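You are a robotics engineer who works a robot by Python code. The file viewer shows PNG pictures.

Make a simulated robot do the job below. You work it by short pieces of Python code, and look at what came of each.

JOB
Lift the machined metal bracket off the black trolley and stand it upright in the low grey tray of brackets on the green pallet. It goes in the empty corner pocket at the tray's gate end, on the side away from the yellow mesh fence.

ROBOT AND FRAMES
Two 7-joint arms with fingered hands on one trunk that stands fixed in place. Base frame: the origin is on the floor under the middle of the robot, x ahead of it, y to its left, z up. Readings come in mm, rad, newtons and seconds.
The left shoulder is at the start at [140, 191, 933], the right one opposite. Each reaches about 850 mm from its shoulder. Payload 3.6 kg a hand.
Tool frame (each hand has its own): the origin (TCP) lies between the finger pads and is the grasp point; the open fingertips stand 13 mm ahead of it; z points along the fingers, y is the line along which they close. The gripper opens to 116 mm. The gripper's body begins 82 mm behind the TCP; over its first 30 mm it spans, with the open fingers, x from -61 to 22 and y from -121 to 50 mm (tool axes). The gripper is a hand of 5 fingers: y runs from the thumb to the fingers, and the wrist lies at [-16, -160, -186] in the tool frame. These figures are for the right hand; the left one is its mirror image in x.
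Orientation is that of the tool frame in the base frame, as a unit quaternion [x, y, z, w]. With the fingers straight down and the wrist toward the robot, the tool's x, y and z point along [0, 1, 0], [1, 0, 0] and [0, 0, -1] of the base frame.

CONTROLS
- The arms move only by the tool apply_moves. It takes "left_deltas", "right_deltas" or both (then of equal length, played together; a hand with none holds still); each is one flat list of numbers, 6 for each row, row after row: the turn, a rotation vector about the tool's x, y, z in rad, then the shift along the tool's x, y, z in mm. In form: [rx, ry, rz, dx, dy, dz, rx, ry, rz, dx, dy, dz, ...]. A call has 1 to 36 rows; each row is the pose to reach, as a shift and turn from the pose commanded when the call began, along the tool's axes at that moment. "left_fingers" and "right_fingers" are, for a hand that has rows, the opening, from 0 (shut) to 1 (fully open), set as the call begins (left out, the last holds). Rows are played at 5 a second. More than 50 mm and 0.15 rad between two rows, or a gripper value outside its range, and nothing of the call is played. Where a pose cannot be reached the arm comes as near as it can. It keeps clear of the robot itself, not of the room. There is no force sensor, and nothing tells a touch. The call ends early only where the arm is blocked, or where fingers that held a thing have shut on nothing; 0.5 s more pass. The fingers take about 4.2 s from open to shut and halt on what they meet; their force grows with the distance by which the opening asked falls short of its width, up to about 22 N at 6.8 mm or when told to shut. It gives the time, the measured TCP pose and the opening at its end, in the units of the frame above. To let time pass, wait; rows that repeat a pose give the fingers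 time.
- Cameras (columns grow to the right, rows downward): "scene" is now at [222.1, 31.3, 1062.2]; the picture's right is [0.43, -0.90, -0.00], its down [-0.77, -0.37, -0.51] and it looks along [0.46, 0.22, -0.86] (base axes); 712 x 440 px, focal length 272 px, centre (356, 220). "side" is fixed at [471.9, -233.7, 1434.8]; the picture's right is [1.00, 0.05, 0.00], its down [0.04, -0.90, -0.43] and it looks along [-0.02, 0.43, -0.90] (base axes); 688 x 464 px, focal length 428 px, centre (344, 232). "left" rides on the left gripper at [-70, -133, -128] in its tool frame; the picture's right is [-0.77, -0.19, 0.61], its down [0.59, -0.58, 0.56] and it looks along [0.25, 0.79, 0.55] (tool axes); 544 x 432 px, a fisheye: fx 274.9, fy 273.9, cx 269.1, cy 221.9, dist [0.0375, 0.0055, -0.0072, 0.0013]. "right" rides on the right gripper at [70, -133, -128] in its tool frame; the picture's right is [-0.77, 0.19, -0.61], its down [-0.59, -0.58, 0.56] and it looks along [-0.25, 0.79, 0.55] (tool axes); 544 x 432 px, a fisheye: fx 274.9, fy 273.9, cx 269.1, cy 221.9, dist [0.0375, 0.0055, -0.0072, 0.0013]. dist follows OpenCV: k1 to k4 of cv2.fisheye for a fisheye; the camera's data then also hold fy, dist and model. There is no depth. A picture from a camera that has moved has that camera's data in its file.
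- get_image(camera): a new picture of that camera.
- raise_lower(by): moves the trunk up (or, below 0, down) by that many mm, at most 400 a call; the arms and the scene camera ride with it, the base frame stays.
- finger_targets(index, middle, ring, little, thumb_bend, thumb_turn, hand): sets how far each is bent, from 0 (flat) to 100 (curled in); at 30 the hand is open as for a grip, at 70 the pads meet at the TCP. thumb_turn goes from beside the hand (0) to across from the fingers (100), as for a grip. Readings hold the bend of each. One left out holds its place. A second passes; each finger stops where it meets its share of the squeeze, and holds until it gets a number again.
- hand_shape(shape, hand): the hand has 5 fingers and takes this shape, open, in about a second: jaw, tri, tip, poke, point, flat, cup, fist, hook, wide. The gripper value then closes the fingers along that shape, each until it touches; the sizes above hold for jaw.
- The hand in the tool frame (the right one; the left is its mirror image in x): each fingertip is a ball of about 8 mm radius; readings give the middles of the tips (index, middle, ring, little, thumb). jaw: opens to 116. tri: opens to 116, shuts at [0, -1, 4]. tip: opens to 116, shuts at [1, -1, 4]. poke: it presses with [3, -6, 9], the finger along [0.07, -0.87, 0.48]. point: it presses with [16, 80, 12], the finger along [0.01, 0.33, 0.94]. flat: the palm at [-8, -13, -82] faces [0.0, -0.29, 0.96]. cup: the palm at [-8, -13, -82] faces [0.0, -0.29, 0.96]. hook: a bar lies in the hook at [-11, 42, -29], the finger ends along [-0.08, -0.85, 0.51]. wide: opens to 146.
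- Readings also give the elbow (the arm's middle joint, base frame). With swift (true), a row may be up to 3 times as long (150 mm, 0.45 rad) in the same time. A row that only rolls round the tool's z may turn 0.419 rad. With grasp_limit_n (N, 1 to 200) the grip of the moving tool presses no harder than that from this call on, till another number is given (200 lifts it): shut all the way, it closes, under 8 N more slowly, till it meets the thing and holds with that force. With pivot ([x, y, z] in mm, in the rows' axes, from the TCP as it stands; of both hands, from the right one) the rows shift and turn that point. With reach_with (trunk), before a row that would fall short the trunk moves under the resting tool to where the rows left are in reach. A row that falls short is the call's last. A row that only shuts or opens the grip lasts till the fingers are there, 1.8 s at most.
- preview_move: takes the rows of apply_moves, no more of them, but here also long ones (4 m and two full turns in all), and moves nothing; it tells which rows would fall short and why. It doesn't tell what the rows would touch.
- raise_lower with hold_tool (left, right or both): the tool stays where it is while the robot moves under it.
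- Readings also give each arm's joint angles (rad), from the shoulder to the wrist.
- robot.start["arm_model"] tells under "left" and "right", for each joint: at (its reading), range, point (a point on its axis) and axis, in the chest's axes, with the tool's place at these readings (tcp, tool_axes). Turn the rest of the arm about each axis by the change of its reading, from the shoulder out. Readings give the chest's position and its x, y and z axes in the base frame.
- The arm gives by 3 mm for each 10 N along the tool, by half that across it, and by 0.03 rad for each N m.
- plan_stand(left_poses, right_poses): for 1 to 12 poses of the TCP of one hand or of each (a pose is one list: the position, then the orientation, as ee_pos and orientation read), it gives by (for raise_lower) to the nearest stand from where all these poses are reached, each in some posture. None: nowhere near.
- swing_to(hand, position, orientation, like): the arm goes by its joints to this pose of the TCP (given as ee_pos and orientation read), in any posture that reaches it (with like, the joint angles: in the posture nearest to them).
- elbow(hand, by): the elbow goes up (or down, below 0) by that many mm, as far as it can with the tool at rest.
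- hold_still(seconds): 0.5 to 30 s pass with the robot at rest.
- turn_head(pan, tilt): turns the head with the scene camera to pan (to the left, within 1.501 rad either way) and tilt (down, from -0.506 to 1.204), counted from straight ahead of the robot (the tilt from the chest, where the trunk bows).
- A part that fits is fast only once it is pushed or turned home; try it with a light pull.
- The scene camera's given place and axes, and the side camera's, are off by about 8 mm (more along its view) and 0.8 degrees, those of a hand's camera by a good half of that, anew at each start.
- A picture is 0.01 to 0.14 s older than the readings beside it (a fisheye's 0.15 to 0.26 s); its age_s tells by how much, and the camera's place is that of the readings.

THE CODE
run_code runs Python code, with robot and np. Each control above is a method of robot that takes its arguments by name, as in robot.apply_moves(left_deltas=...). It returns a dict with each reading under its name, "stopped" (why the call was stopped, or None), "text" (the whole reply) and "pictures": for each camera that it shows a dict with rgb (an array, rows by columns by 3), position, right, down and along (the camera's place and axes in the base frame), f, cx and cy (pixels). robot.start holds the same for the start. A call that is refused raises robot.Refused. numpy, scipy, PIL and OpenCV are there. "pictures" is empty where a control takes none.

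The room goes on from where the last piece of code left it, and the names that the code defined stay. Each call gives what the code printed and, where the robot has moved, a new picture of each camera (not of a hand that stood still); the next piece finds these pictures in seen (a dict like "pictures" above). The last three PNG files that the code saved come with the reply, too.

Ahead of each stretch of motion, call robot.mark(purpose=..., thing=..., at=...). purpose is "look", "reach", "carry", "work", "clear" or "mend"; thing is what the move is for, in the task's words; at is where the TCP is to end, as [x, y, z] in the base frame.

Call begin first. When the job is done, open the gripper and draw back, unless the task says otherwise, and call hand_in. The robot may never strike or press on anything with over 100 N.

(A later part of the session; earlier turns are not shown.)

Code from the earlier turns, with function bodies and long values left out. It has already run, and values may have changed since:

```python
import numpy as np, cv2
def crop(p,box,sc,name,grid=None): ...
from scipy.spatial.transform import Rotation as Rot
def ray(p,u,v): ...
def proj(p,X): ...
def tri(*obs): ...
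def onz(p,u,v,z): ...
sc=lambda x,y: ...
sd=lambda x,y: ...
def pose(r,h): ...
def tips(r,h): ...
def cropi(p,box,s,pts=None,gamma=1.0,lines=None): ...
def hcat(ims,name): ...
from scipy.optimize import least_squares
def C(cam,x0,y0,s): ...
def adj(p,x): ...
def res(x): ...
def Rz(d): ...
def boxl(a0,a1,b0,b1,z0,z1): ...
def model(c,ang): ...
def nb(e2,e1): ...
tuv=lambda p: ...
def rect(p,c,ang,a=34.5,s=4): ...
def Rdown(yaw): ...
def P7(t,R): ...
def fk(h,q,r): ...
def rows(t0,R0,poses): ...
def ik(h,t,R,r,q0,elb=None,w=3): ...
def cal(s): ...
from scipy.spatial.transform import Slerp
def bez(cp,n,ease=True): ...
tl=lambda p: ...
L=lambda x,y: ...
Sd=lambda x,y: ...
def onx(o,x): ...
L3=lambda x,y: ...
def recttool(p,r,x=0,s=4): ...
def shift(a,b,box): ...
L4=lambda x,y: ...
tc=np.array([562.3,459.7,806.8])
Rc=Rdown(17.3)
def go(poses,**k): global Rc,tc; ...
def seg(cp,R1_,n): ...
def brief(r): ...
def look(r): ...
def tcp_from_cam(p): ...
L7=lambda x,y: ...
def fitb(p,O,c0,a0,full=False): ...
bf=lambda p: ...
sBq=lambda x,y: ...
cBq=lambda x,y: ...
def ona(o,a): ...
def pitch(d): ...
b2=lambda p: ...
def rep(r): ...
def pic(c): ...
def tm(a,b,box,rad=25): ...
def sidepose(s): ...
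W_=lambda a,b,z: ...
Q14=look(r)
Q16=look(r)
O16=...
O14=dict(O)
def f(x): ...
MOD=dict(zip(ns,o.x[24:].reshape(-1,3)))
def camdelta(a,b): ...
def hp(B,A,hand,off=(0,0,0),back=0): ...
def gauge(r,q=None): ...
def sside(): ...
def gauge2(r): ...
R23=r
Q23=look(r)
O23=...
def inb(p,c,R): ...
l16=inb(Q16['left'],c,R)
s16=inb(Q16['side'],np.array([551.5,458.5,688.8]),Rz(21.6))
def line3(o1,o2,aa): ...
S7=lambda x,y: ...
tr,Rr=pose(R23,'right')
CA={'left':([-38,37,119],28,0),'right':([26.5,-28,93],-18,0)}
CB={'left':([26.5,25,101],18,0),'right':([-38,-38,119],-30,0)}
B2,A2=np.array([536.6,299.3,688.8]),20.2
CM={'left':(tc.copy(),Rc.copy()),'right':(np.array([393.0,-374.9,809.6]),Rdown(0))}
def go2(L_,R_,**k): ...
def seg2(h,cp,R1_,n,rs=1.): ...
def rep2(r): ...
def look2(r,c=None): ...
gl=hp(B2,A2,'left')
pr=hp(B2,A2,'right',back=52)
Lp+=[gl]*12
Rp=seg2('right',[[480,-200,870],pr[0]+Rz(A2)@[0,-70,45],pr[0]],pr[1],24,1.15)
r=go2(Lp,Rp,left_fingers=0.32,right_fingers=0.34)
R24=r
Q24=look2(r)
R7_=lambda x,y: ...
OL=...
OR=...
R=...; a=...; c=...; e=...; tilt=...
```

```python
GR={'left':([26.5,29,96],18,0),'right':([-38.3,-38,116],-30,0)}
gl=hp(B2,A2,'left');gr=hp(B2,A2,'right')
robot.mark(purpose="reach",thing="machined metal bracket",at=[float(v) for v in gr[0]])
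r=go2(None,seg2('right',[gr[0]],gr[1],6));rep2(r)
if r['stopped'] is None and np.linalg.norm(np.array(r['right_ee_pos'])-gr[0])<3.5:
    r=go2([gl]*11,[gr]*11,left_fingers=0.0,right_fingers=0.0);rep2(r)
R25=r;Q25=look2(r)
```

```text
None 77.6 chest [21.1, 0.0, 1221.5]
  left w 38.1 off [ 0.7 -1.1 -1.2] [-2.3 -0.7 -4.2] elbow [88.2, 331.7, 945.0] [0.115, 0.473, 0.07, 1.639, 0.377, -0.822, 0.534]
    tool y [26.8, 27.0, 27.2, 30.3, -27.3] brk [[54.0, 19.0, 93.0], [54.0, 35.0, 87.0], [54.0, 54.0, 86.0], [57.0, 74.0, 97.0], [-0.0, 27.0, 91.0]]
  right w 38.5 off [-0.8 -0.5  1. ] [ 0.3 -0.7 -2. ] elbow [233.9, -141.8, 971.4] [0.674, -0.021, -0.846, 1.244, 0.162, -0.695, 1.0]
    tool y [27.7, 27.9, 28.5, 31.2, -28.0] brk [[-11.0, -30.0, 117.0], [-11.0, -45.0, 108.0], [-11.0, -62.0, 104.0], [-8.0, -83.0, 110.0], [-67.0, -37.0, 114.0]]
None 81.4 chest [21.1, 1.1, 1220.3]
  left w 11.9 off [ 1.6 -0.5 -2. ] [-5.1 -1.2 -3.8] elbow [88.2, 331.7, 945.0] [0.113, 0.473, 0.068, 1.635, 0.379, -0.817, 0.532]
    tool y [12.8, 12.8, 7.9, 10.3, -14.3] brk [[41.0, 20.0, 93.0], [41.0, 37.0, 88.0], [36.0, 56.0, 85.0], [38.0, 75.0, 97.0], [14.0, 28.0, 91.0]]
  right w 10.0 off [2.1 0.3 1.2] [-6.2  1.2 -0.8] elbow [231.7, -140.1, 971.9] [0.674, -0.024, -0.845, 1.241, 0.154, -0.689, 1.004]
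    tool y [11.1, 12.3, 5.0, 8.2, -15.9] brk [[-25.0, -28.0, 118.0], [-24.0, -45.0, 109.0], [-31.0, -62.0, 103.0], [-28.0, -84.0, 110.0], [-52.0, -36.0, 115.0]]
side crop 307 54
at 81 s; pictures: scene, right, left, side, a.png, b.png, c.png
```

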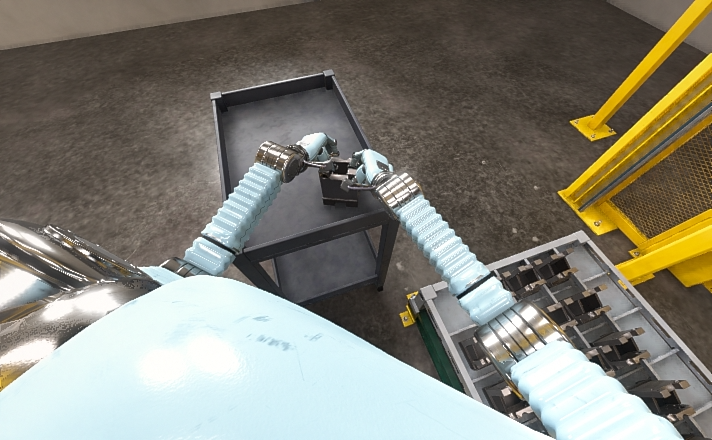

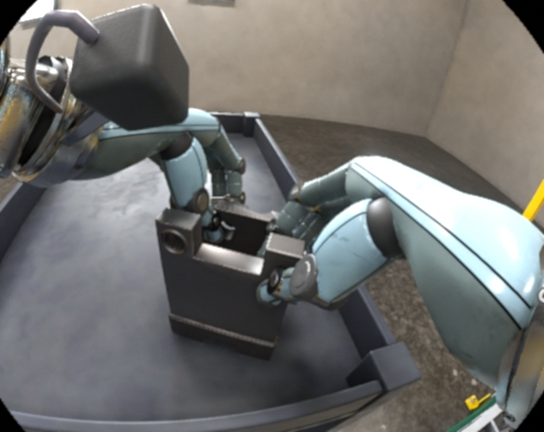

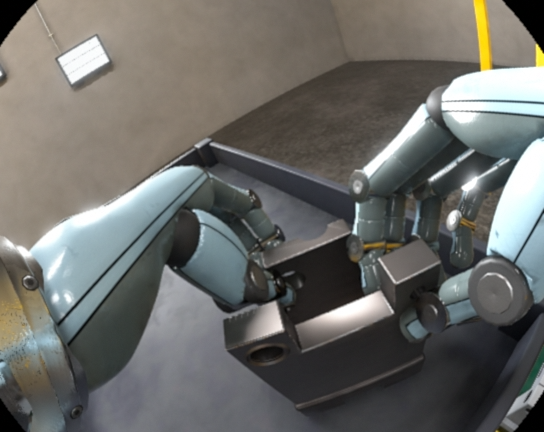

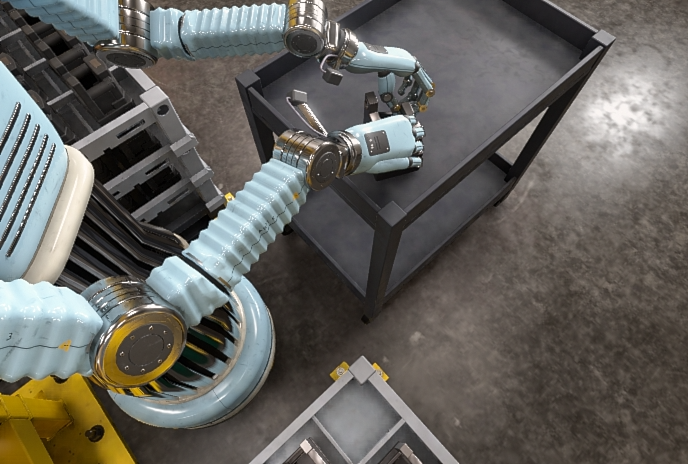

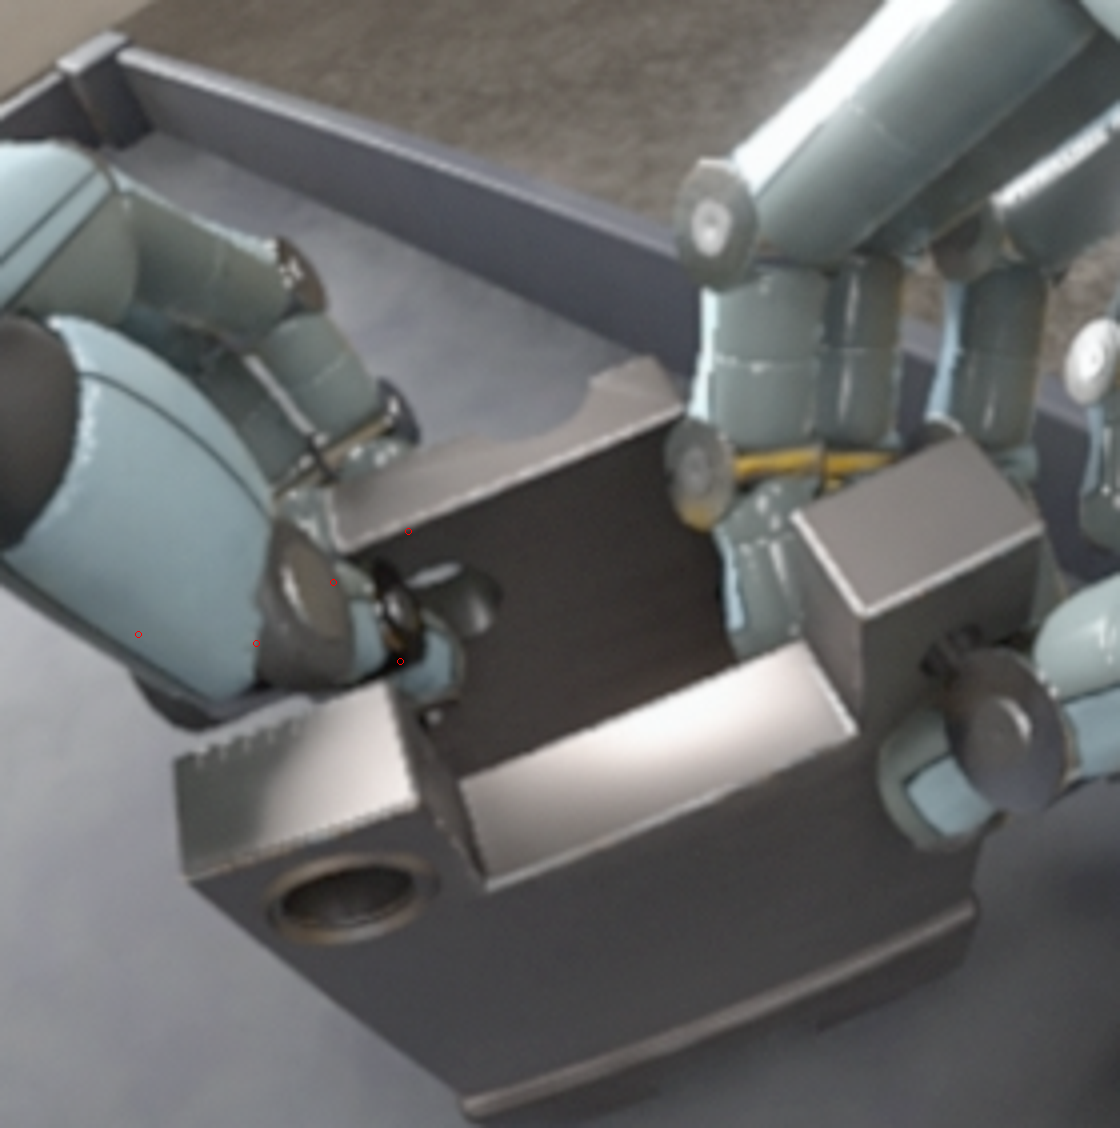

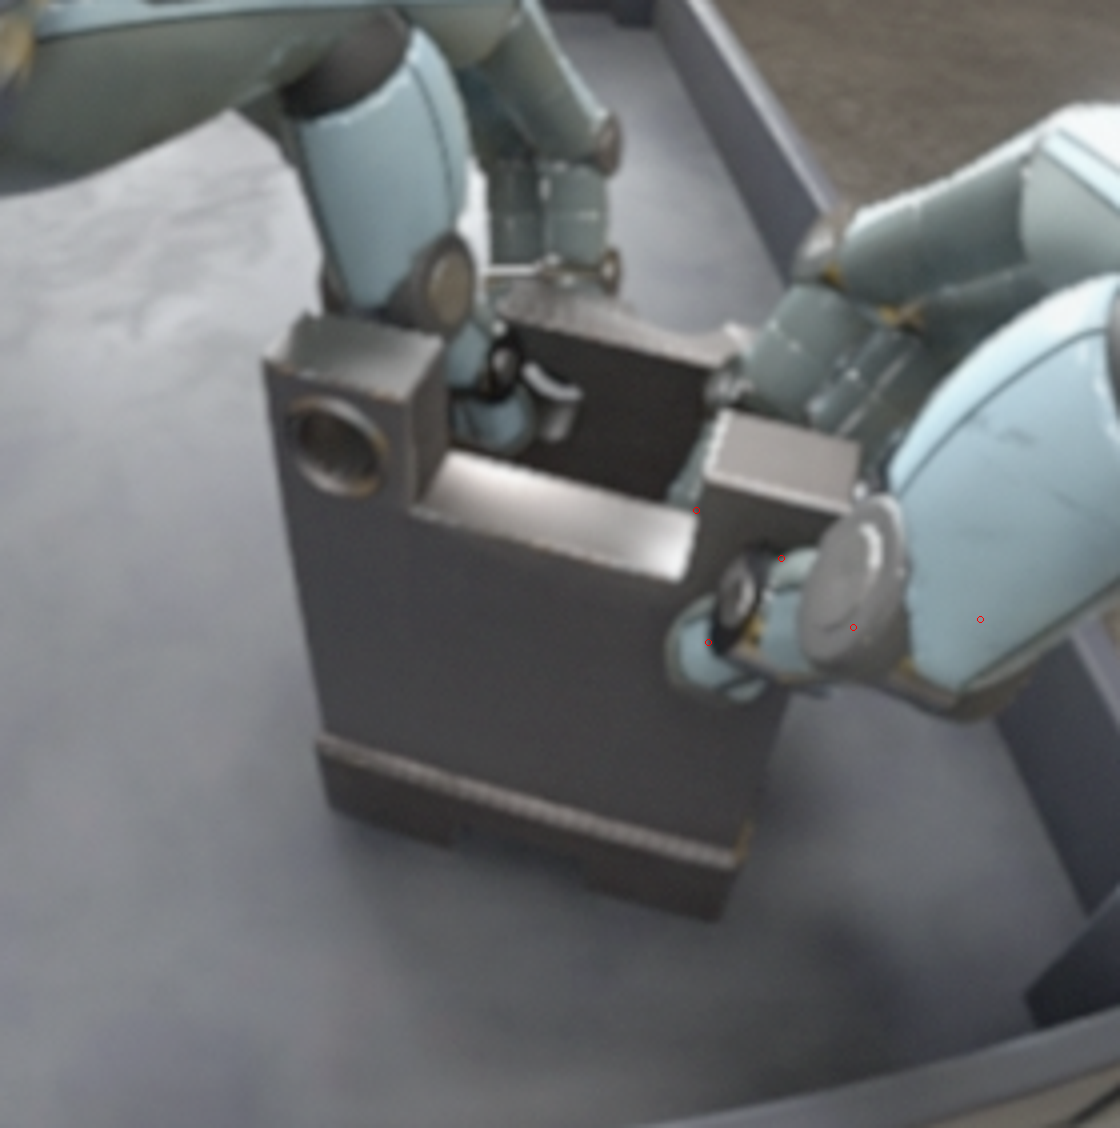

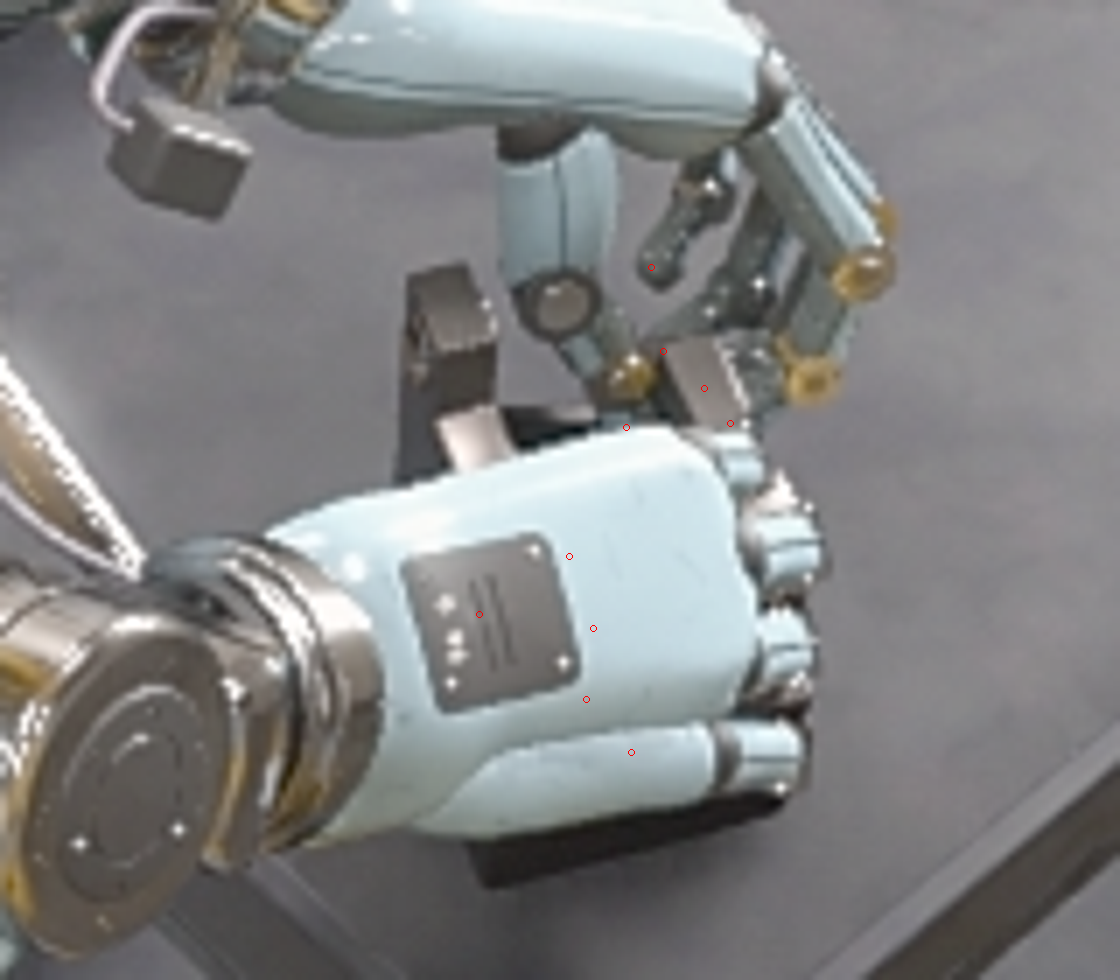

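```python
REF={'left':(Q25['left'],{'e2on':L7(1044,528),'e2of':L7(863,614),'btnl':L7(979,908),'p2no':L7(652,356),'sad':L7(858,732),'ring':L7(347,897),'btfl':L7(464,1108),'e1in':L7(387,683)}),
     'right':(Q25['right'],{'e2of':R7_(704,477),'btnl':R7_(738,866),'bbnl':R7_(718,923),'sad':R7_(680,581),'ring':R7_(338,447),'btfl':R7_(315,741),'e1in':R7_(443,337)})}
for h in REF:
    p,O_=REF[h];c,R,a,tilt,e=fitb(p,O_,B2,A2,True);print(h,b2(c),a,tilt,e);REF[h]=(p,{n:proj(p,c+R@MOD[n])[0] for n in O_},{n:np.zeros(2) for n in O_})
    t_,M_=pose(R25,h);REF[h]+=((M_.T@(c-t_),M_.T@R),)
def cam_tool(p,r,h):
    t_,M_=pose(r,h);return inb(p,t_,M_)
CT={h:cam_tool(Q25[h],R25,h) for h in REF}
def track(h,p,r):
    p0,O0,last,(c0,R0_)=REF[h];O_={}
    for n,(u,v) in O0.items():
        u_,v_=int(round(u)),int(round(v));rad=min(14,431-v_-9)
        d,s=tm(p0,p,(u_-9,v_-9,u_+9,v_+9),rad)
        if s>.8: O_[n]=np.array([u,v])+d
    def TR(x): return c0+x[:3],Rot.from_rotvec(x[3:]).as_matrix()@R0_
    def f(x):
        c,R=TR(x);return np.concatenate([proj(CT[h],c+R@MOD[n])[0]-uv for n,uv in O_.items()])
    o=least_squares(f,np.zeros(6),x_scale='jac',loss='soft_l1',f_scale=.5);c,R=TR(o.x)
    t_,M_=pose(r,h);cw,Rw=t_+M_@c,M_@R
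    print('  ',h,len(O_),'err',round(np.abs(o.fun).max(),1),'TCP in bracket',-R.T@c,'bracket at',cw,'yaw,pitch,roll',Rot.from_matrix(Rw).as_euler('ZYX',degrees=True))
    return cw,Rw
for h in REF: track(h,Q25[h],R25)
GR={'left':([27.5,28.8,96],18,0),'right':([-36.8,-37.8,116],-30,0)}
def both(B,A,n,via=None,hold=0):
    L_=seg2('left',[hp(B,A,'left')[0]],hp(B,A,'left')[1],n);R_=seg2('right',[hp(B,A,'right')[0]],hp(B,A,'right')[1],n)
    return go2(L_+[L_[-1]]*hold,R_+[R_[-1]]*hold)
Bc=B2+[0,0,18]
robot.mark(purpose="carry",thing="machined metal bracket",at=[float(v) for v in hp(Bc,A2,'left')[0]])
r=both(Bc,A2,8,hold=1);rep2(r);R26=r;Q26=look2(r)
for h in REF: track(h,Q26[h],r)
print(gauge(r,Q26['scene']),tm(Q25['side'],Q26['side'],(372,170,422,184),8))
```

```text
left [-0.4 -1.4 -0.7] 20.15658331175966 [-0.2  0.1] 0.9708450416650294
right [-0.2 -3.5  0.5] 20.265529285153743 [-0.7  0.2] 1.4458386667038496
   left 8 err 0.0 TCP in bracket [28.2 29.7 94.9] bracket at [536.7 297.8 688.1] yaw,pitch,roll [20.2  0.2 -0.2]
   right 7 err 0.0 TCP in bracket [-36.8 -35.3 116.1] bracket at [537.6 296.  689.3] yaw,pitch,roll [20.3  0.4 -0.6]
None 83.4 chest [23.5, 2.0, 1220.5]
  left w 11.0 off [ 1.1  0.8 -7. ] [ 2.1 -1.3 -4.9] elbow [87.7, 335.9, 946.5] [0.115, 0.485, 0.077, 1.677, 0.384, -0.864, 0.543]
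    tool y [11.9, 12.0, 7.9, 10.3, -16.4] brk [[41.0, 21.0, 106.0], [41.0, 38.0, 100.0], [36.0, 57.0, 98.0], [39.0, 76.0, 110.0], [12.0, 30.0, 104.0]]
  right w 8.5 off [ 1.3 -0.6 -7.1] [ 1.7 -7.3  3. ] elbow [233.0, -143.5, 972.6] [0.681, -0.019, -0.836, 1.279, 0.164, -0.738, 1.0]
    tool y [10.6, 10.7, 5.0, 8.2, -17.0] brk [[-25.0, -29.0, 126.0], [-25.0, -45.0, 118.0], [-31.0, -62.0, 113.0], [-27.0, -85.0, 120.0], [-53.0, -38.0, 124.0]]
side crop 308 48
   left 7 err 16.4 TCP in bracket [ 29.8  29.6 103.9] bracket at [536.9 298.2 691.9] yaw,pitch,roll [21.  -0.3 -0.4]
   right 6 err 0.3 TCP in bracket [-36.7 -35.9 124.8] bracket at [537.4 295.9 690.2] yaw,pitch,roll [21.1  0.5 -0.7]
('gauge', -1.54, 2.18, 'Fa,Fd', array([-11.8,  55.3]), 'pure', np.float64(41.1)) (array([ 5. , -4.5]), 0.88)
at 83 s; pictures: scene, right, left, side, a.png, b.png, c.png
```

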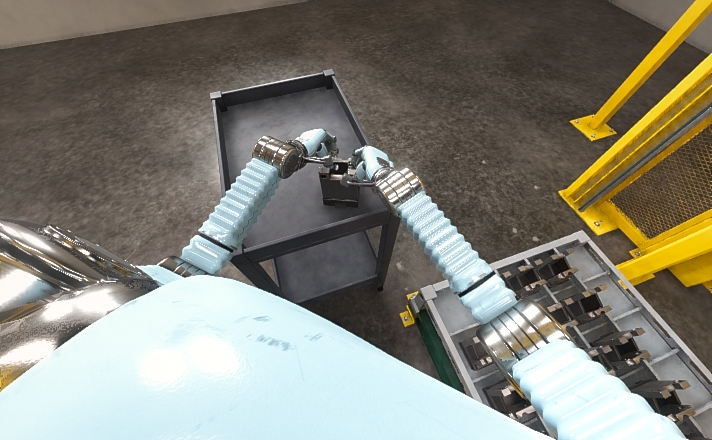

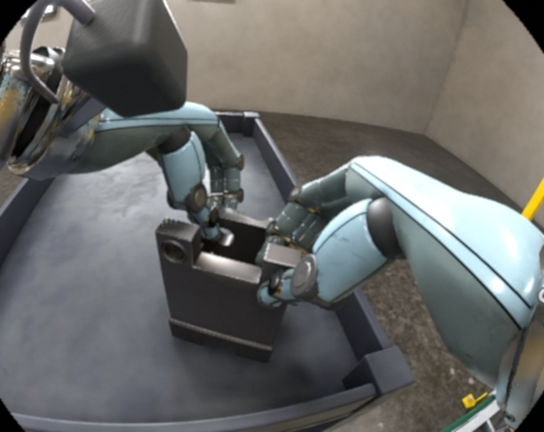

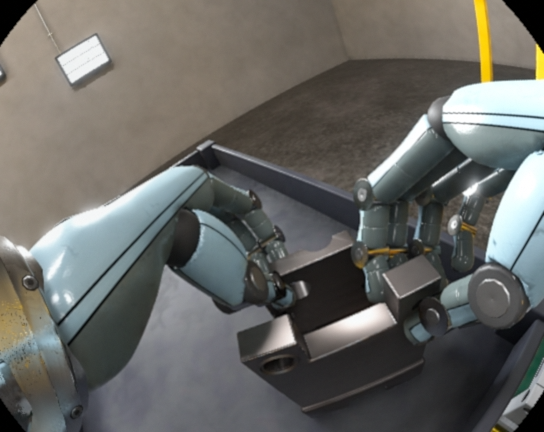

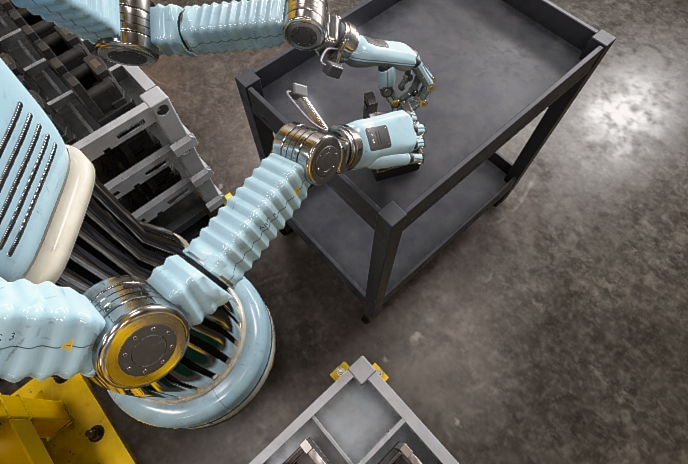

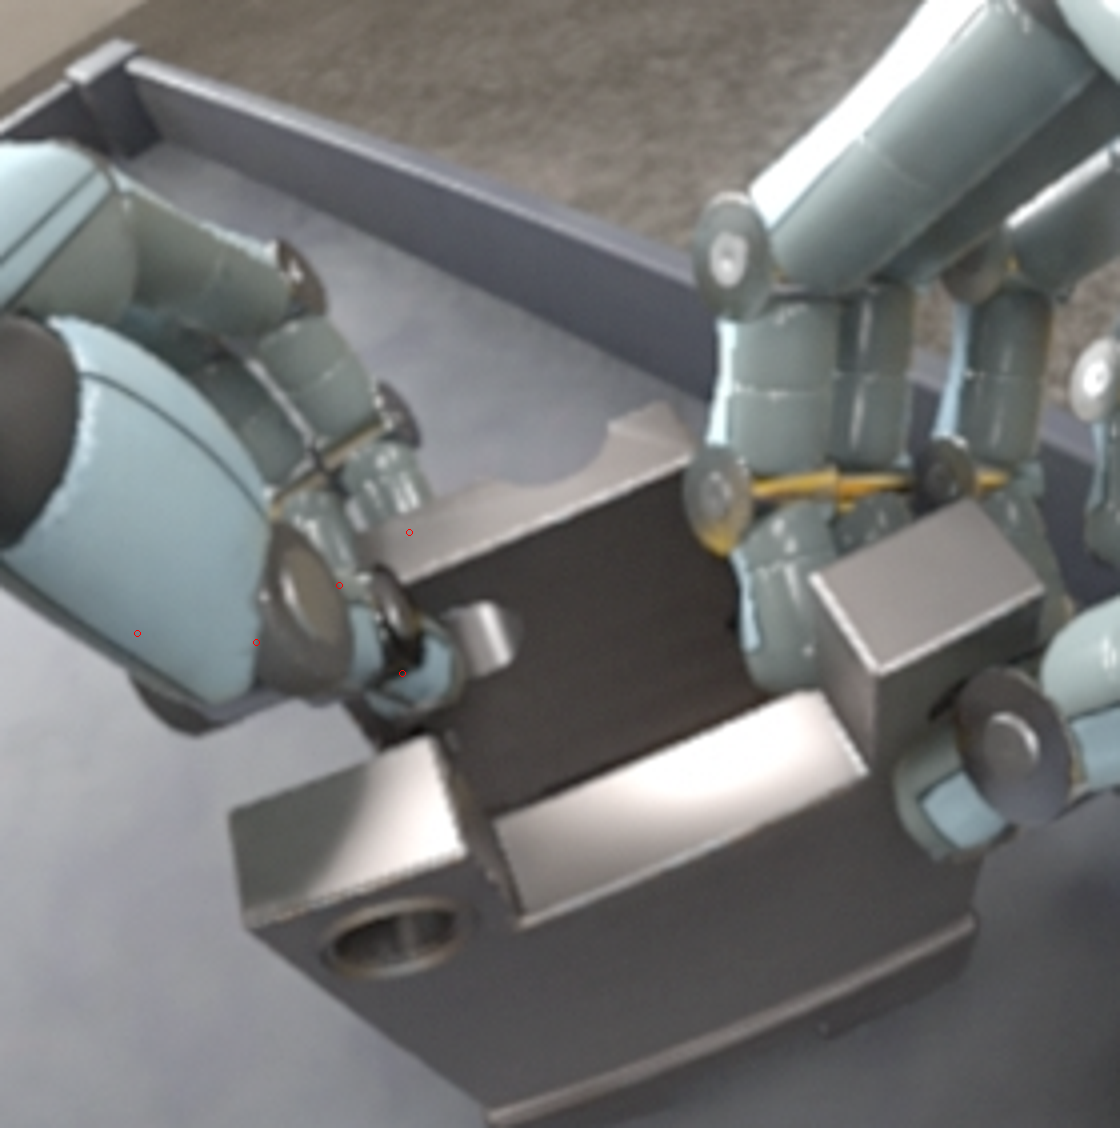

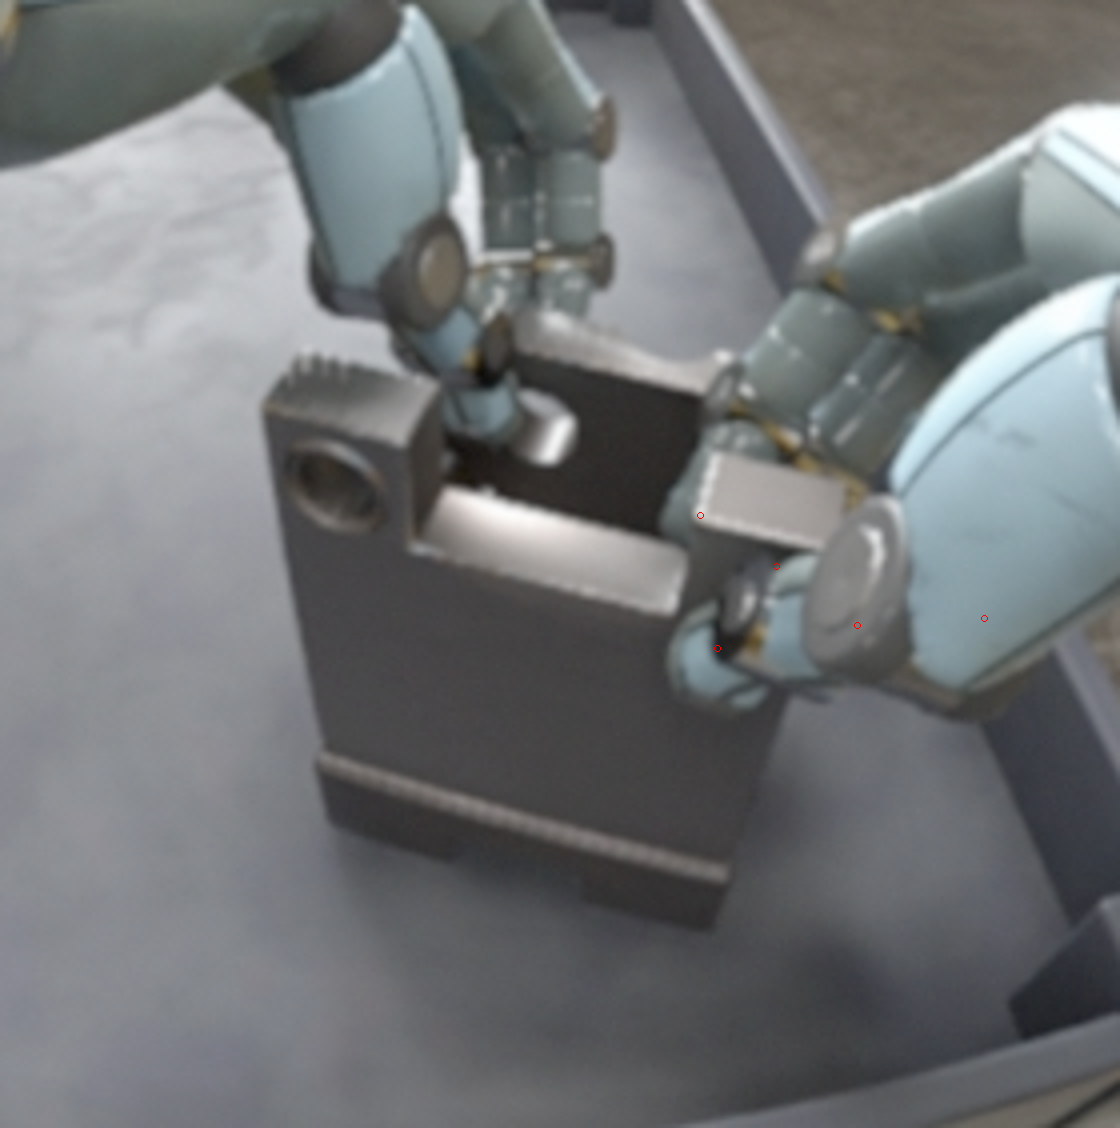

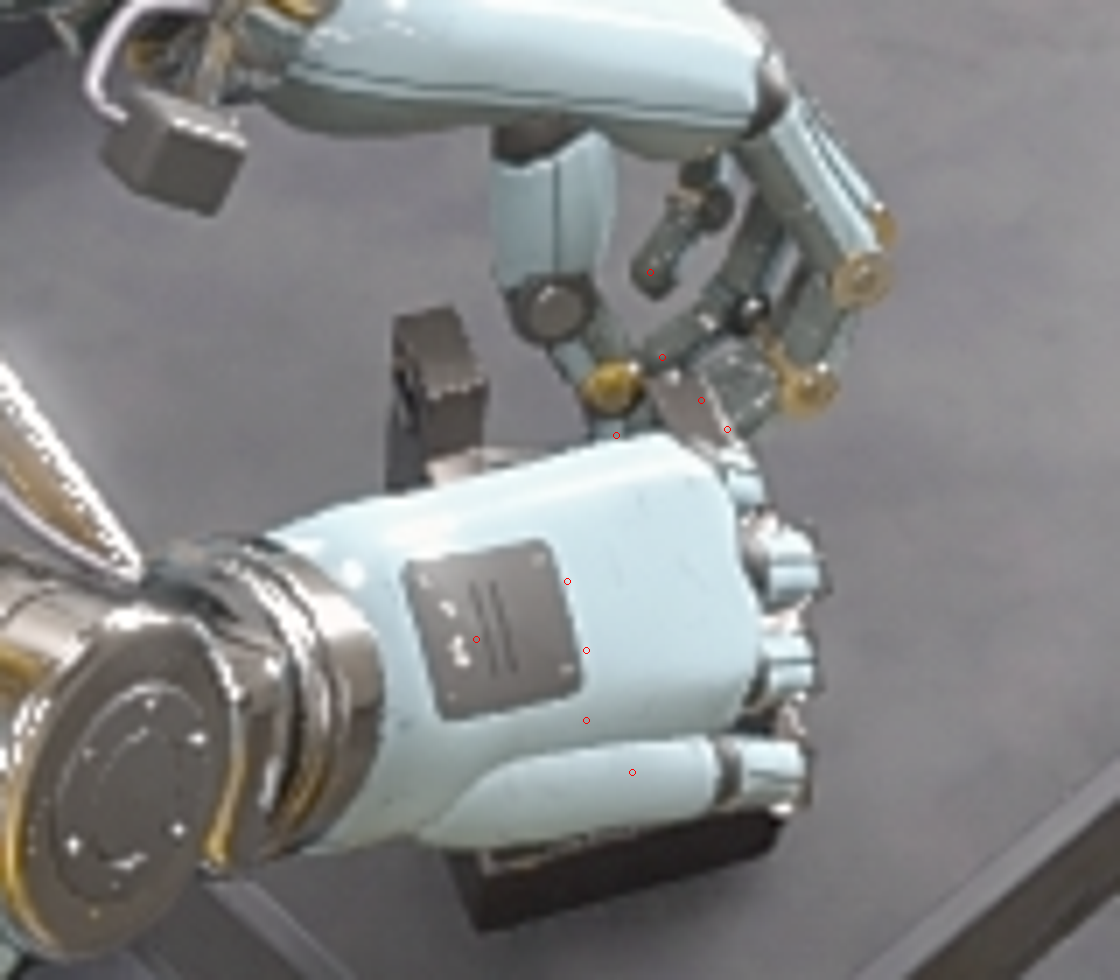

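```python
robot.mark(purpose="mend",thing="machined metal bracket",at=[float(v) for v in CM['left'][0]])
r=robot.finger_targets(index=100,middle=100,thumb_bend=100,hand='right');rep2(r);print(r['right_fingertips'],r['right_bend'])
GR={'left':([27.5,28.8,96],18,-13),'right':([-36.8,-37.8,116],-30,0)}
r=both(Bc,A2,6);rep2(r)
Bc=B2+[0,0,24]
r=both(Bc,A2,4,hold=2);rep2(r);R27=r;Q27=look2(r)
for h in ['right']: track(h,Q27[h],r)
print(gauge(r,Q27['scene']))
```

```text
None 84.3 chest [23.4, 1.9, 1220.6]
  left w 10.9 off [ 1.4  0.1 -6.4] [ 0.4 -0.2 -4.7] elbow [87.7, 335.9, 946.5] [0.113, 0.485, 0.079, 1.679, 0.382, -0.866, 0.545]
    tool y [11.9, 12.0, 7.9, 10.3, -16.4] brk [[41.0, 20.0, 107.0], [41.0, 37.0, 100.0], [37.0, 56.0, 98.0], [39.0, 75.0, 110.0], [12.0, 29.0, 104.0]]
  right w 14.9 off [ 3.3  0.5 -3.2] [ 0.8 -0.4 -3.5] elbow [235.4, -139.8, 975.7] [0.688, -0.017, -0.834, 1.285, 0.173, -0.737, 0.997]
    tool y [8.6, 9.1, 5.0, 8.2, -20.5] brk [[-25.0, -27.0, 130.0], [-24.0, -43.0, 121.0], [-28.0, -61.0, 117.0], [-25.0, -84.0, 123.0], [-54.0, -36.0, 126.0]]
[[9.0, 8.6, 5.9], [-10.1, 9.1, 5.5], [-27.6, 5.0, 0.2], [-44.0, 8.2, -16.8], [-1.2, -20.5, 4.6]] [69.0, 69.0, 71.0, 71.0, 64.0, 100.0]
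None 85.8 chest [23.5, 2.0, 1220.6]
  left w 11.2 off [ 2.1  0.6 -6. ] [-14.5   3.2  -4.1] elbow [126.6, 362.1, 970.9] [0.236, 0.588, 0.054, 1.573, 0.597, -1.068, 0.483]
    tool y [11.9, 12.8, 7.9, 10.3, -16.6] brk [[40.0, 20.0, 105.0], [41.0, 37.0, 99.0], [37.0, 56.0, 97.0], [43.0, 75.0, 108.0], [13.0, 30.0, 108.0]]
  right w 14.9 off [ 3.1  0.4 -3.2] [ 0.3 -0.7 -2. ] elbow [235.4, -139.8, 975.7] [0.686, -0.016, -0.834, 1.286, 0.173, -0.737, 0.997]
    tool y [8.6, 8.8, 5.0, 8.2, -20.5] brk [[-25.0, -27.0, 130.0], [-25.0, -44.0, 122.0], [-29.0, -61.0, 117.0], [-25.0, -84.0, 123.0], [-54.0, -36.0, 126.0]]
None 87.1 chest [23.7, 2.2, 1220.5]
  left w 11.9 off [ 2.4 -0.4 -6.3] [-9.7 -0.2 -4.4] elbow [128.9, 364.9, 970.0] [0.239, 0.595, 0.056, 1.583, 0.607, -1.084, 0.482]
    tool y [11.9, 13.7, 7.9, 10.3, -16.1] brk [[41.0, 19.0, 110.0], [42.0, 36.0, 104.0], [37.0, 55.0, 103.0], [43.0, 74.0, 114.0], [13.0, 28.0, 114.0]]
  right w 14.9 off [ 3.1  1.4 -3.2] [-1.2 -2.5 -0.7] elbow [238.0, -142.5, 974.0] [0.689, -0.016, -0.831, 1.3, 0.175, -0.756, 0.997]
    tool y [7.8, 8.8, 5.0, 8.2, -20.5] brk [[-26.0, -27.0, 136.0], [-25.0, -43.0, 128.0], [-29.0, -60.0, 123.0], [-26.0, -83.0, 129.0], [-54.0, -35.0, 132.0]]
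side crop 309 46
   right 4 err 4.8 TCP in bracket [-61.3 -25.8 135.5] bracket at [528.9 298.5 681.9] yaw,pitch,roll [26.3 12.9  4. ]
('gauge', -1.55, 2.22, 'Fa,Fd', array([-11.5,  55.6]), 'pure', np.float64(41.6))
at 87 s; pictures: scene, right, left, side, a.png, b.png, c.png
```

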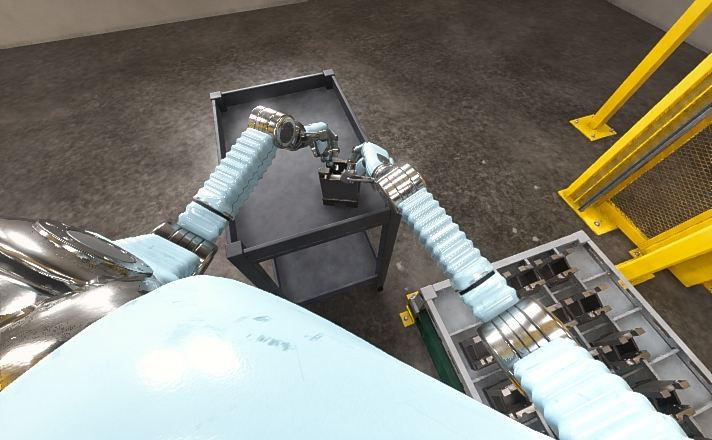

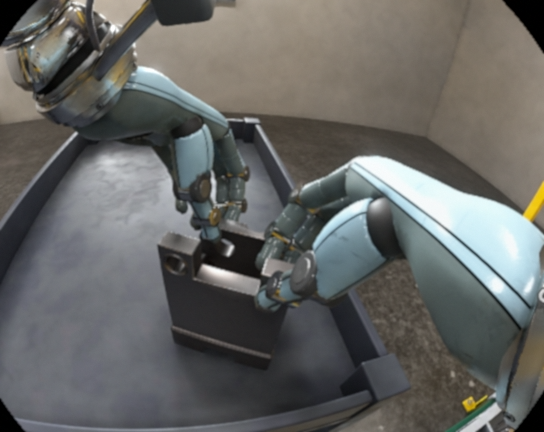

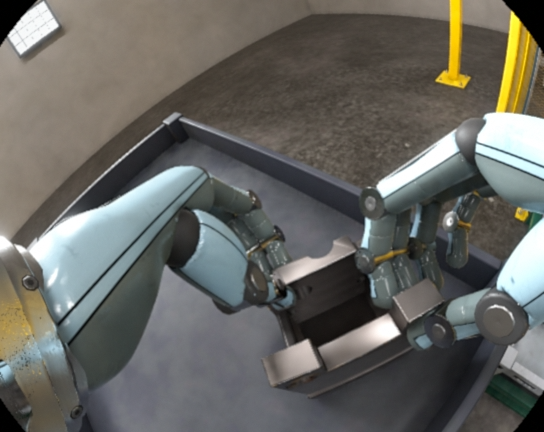

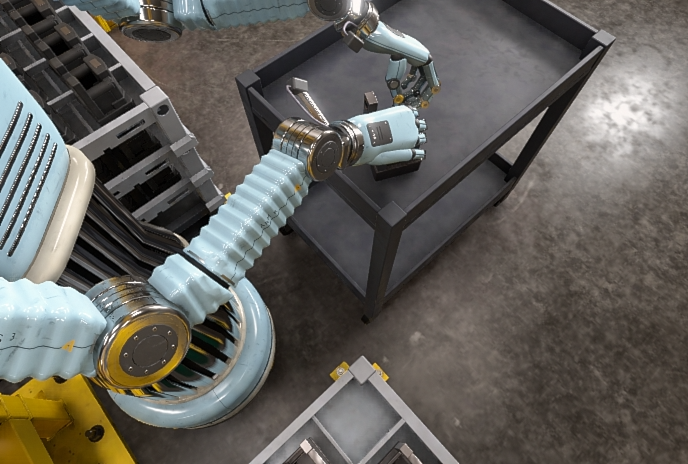

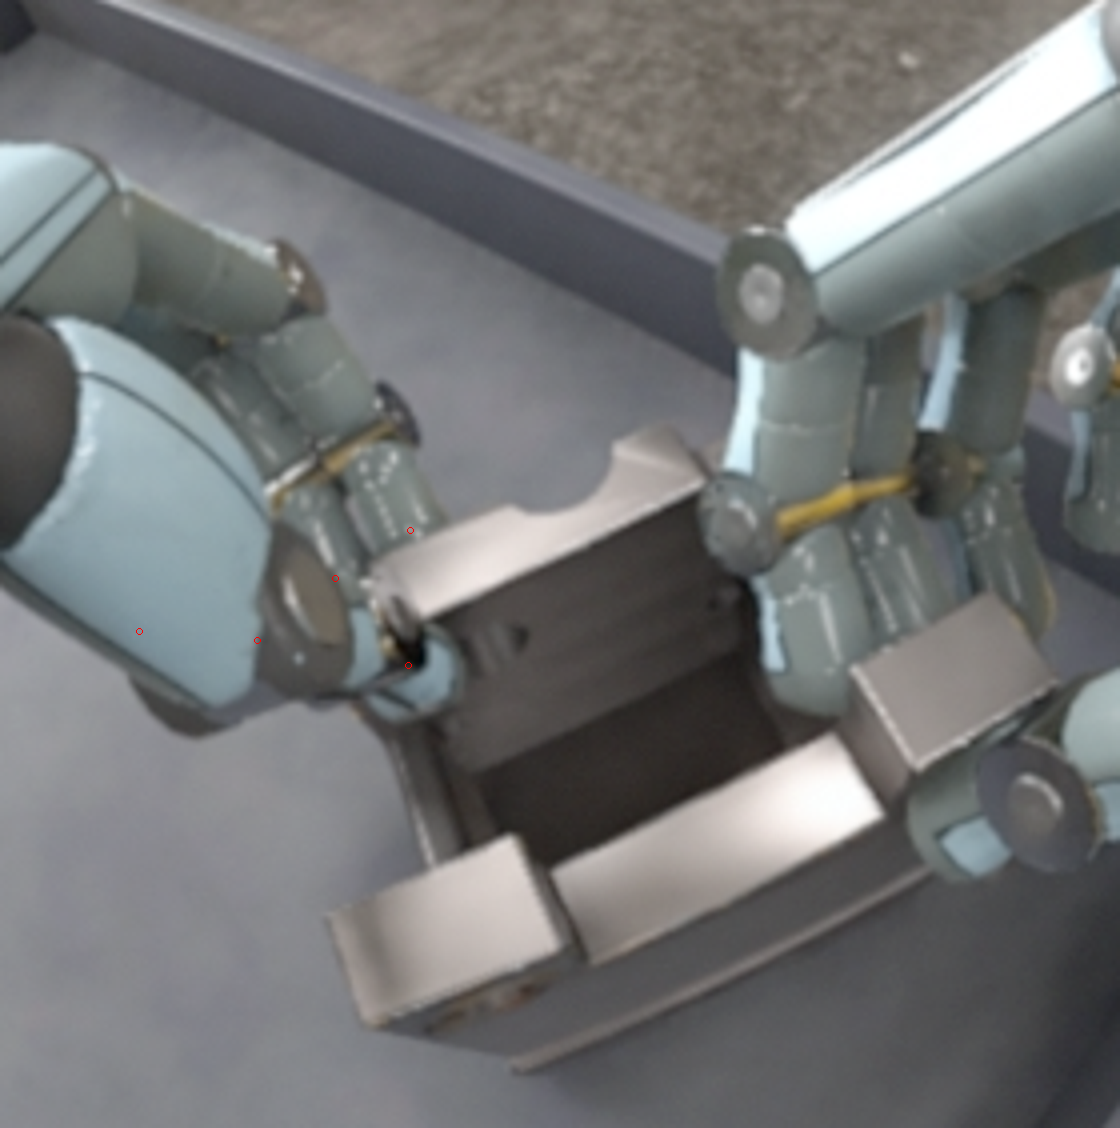

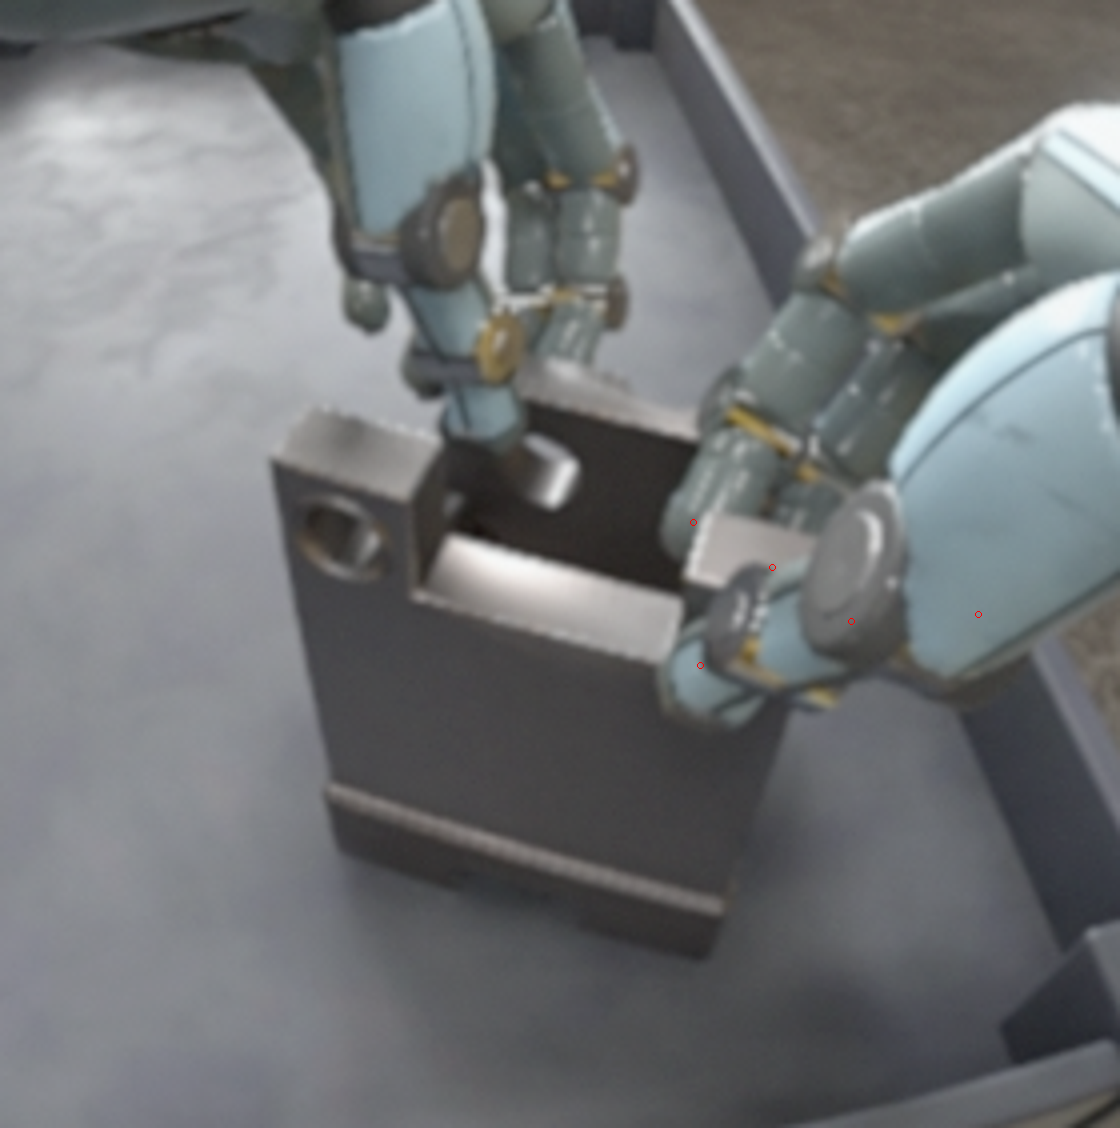

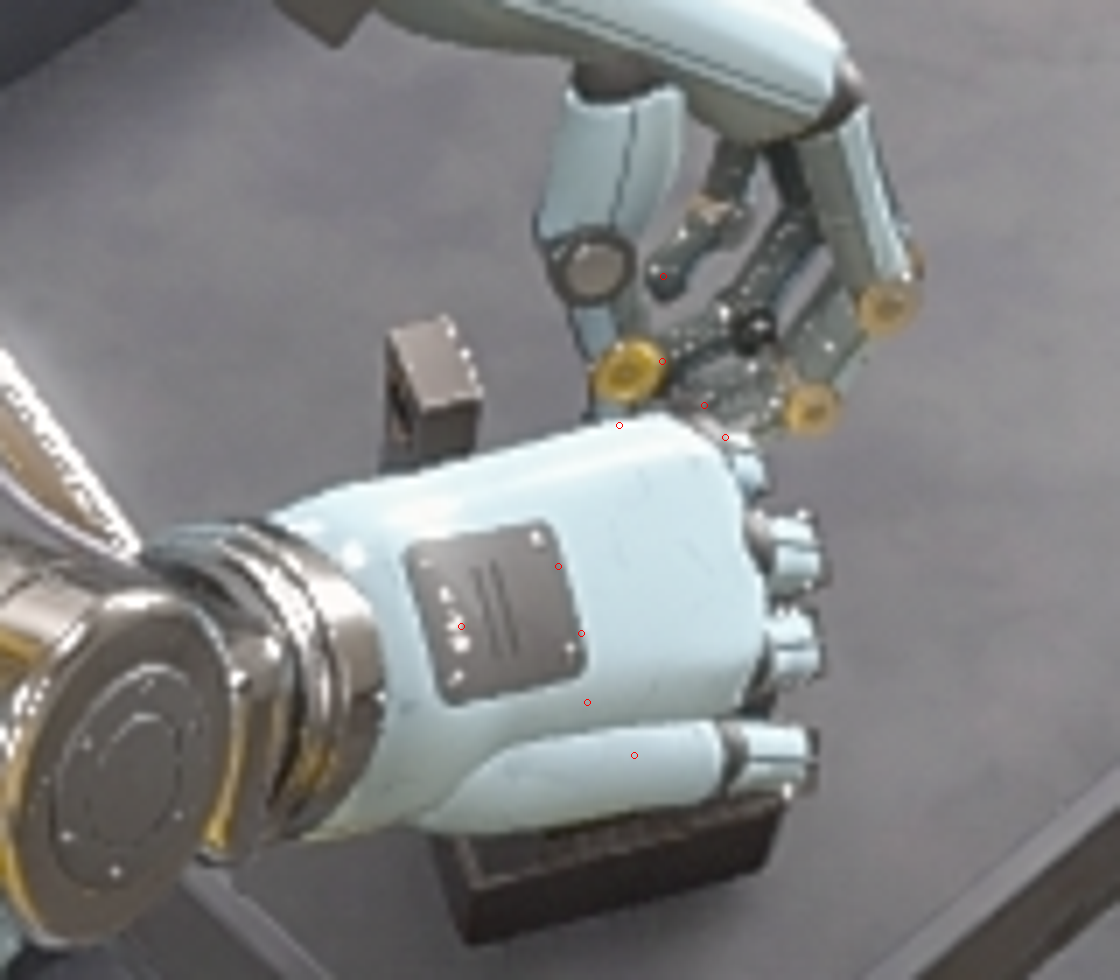

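```python
import inspect
print(R27['text'])
from PIL import Image
for c,n in [('scene','a'),('side','b'),('left','c')]:
    p=pic(c); Image.fromarray(p['rgb']).resize((p['rgb'].shape[1]*2,p['rgb'].shape[0]*2),Image.LANCZOS).save(n+'.png')
```

```text
time: 87.1
left_ee_pos: [554.8, 336.3, 802.5]
left_orientation: [0.574, 0.797, -0.177, 0.066]
left_gripper_width: 11.9
left_shape: jaw
left_bend: [67.0, 66.0, 70.0, 70.0, 65.0, 100.0]
left_fingertips: [[-8.3, 11.9, 3.7], [10.2, 13.7, 4.2], [28.6, 7.9, 0.5], [43.4, 10.3, -17.0], [-0.1, -16.1, 3.1]]
left_joint angles: [0.239, 0.595, 0.056, 1.583, 0.607, -1.084, 0.482]
left_elbow: [128.9, 364.9, 970.0]
right_ee_pos: [517.5, 253.5, 825.6]
right_orientation: [0.553, 0.793, 0.148, -0.211]
right_gripper_width: 14.9
right_shape: fingers
right_bend: [70.0, 70.0, 71.0, 71.0, 64.0, 100.0]
right_fingertips: [[7.5, 7.8, 5.5], [-10.2, 8.8, 3.9], [-27.6, 5.0, 0.2], [-44.0, 8.2, -16.8], [-1.2, -20.5, 4.6]]
right_joint angles: [0.689, -0.016, -0.831, 1.3, 0.175, -0.756, 0.997]
right_elbow: [238.0, -142.5, 974.0]
left joints allow a turn about the tool's z of: [1.047, -1.571]
right joints allow a turn about the tool's z of: [0.349, -0.349]
trunk travel left (down, up): [-414.0, 349.0]
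chest position: [23.7, 2.2, 1220.5]
chest axes: [[0.9974, -0.0002, -0.0727], [0.0001, 1.0, -0.0016], [0.0727, 0.0016, 0.9974]]
head pan, tilt: [0.449, 1.031]
at 87 s; pictures: a.png, b.png, c.png
```

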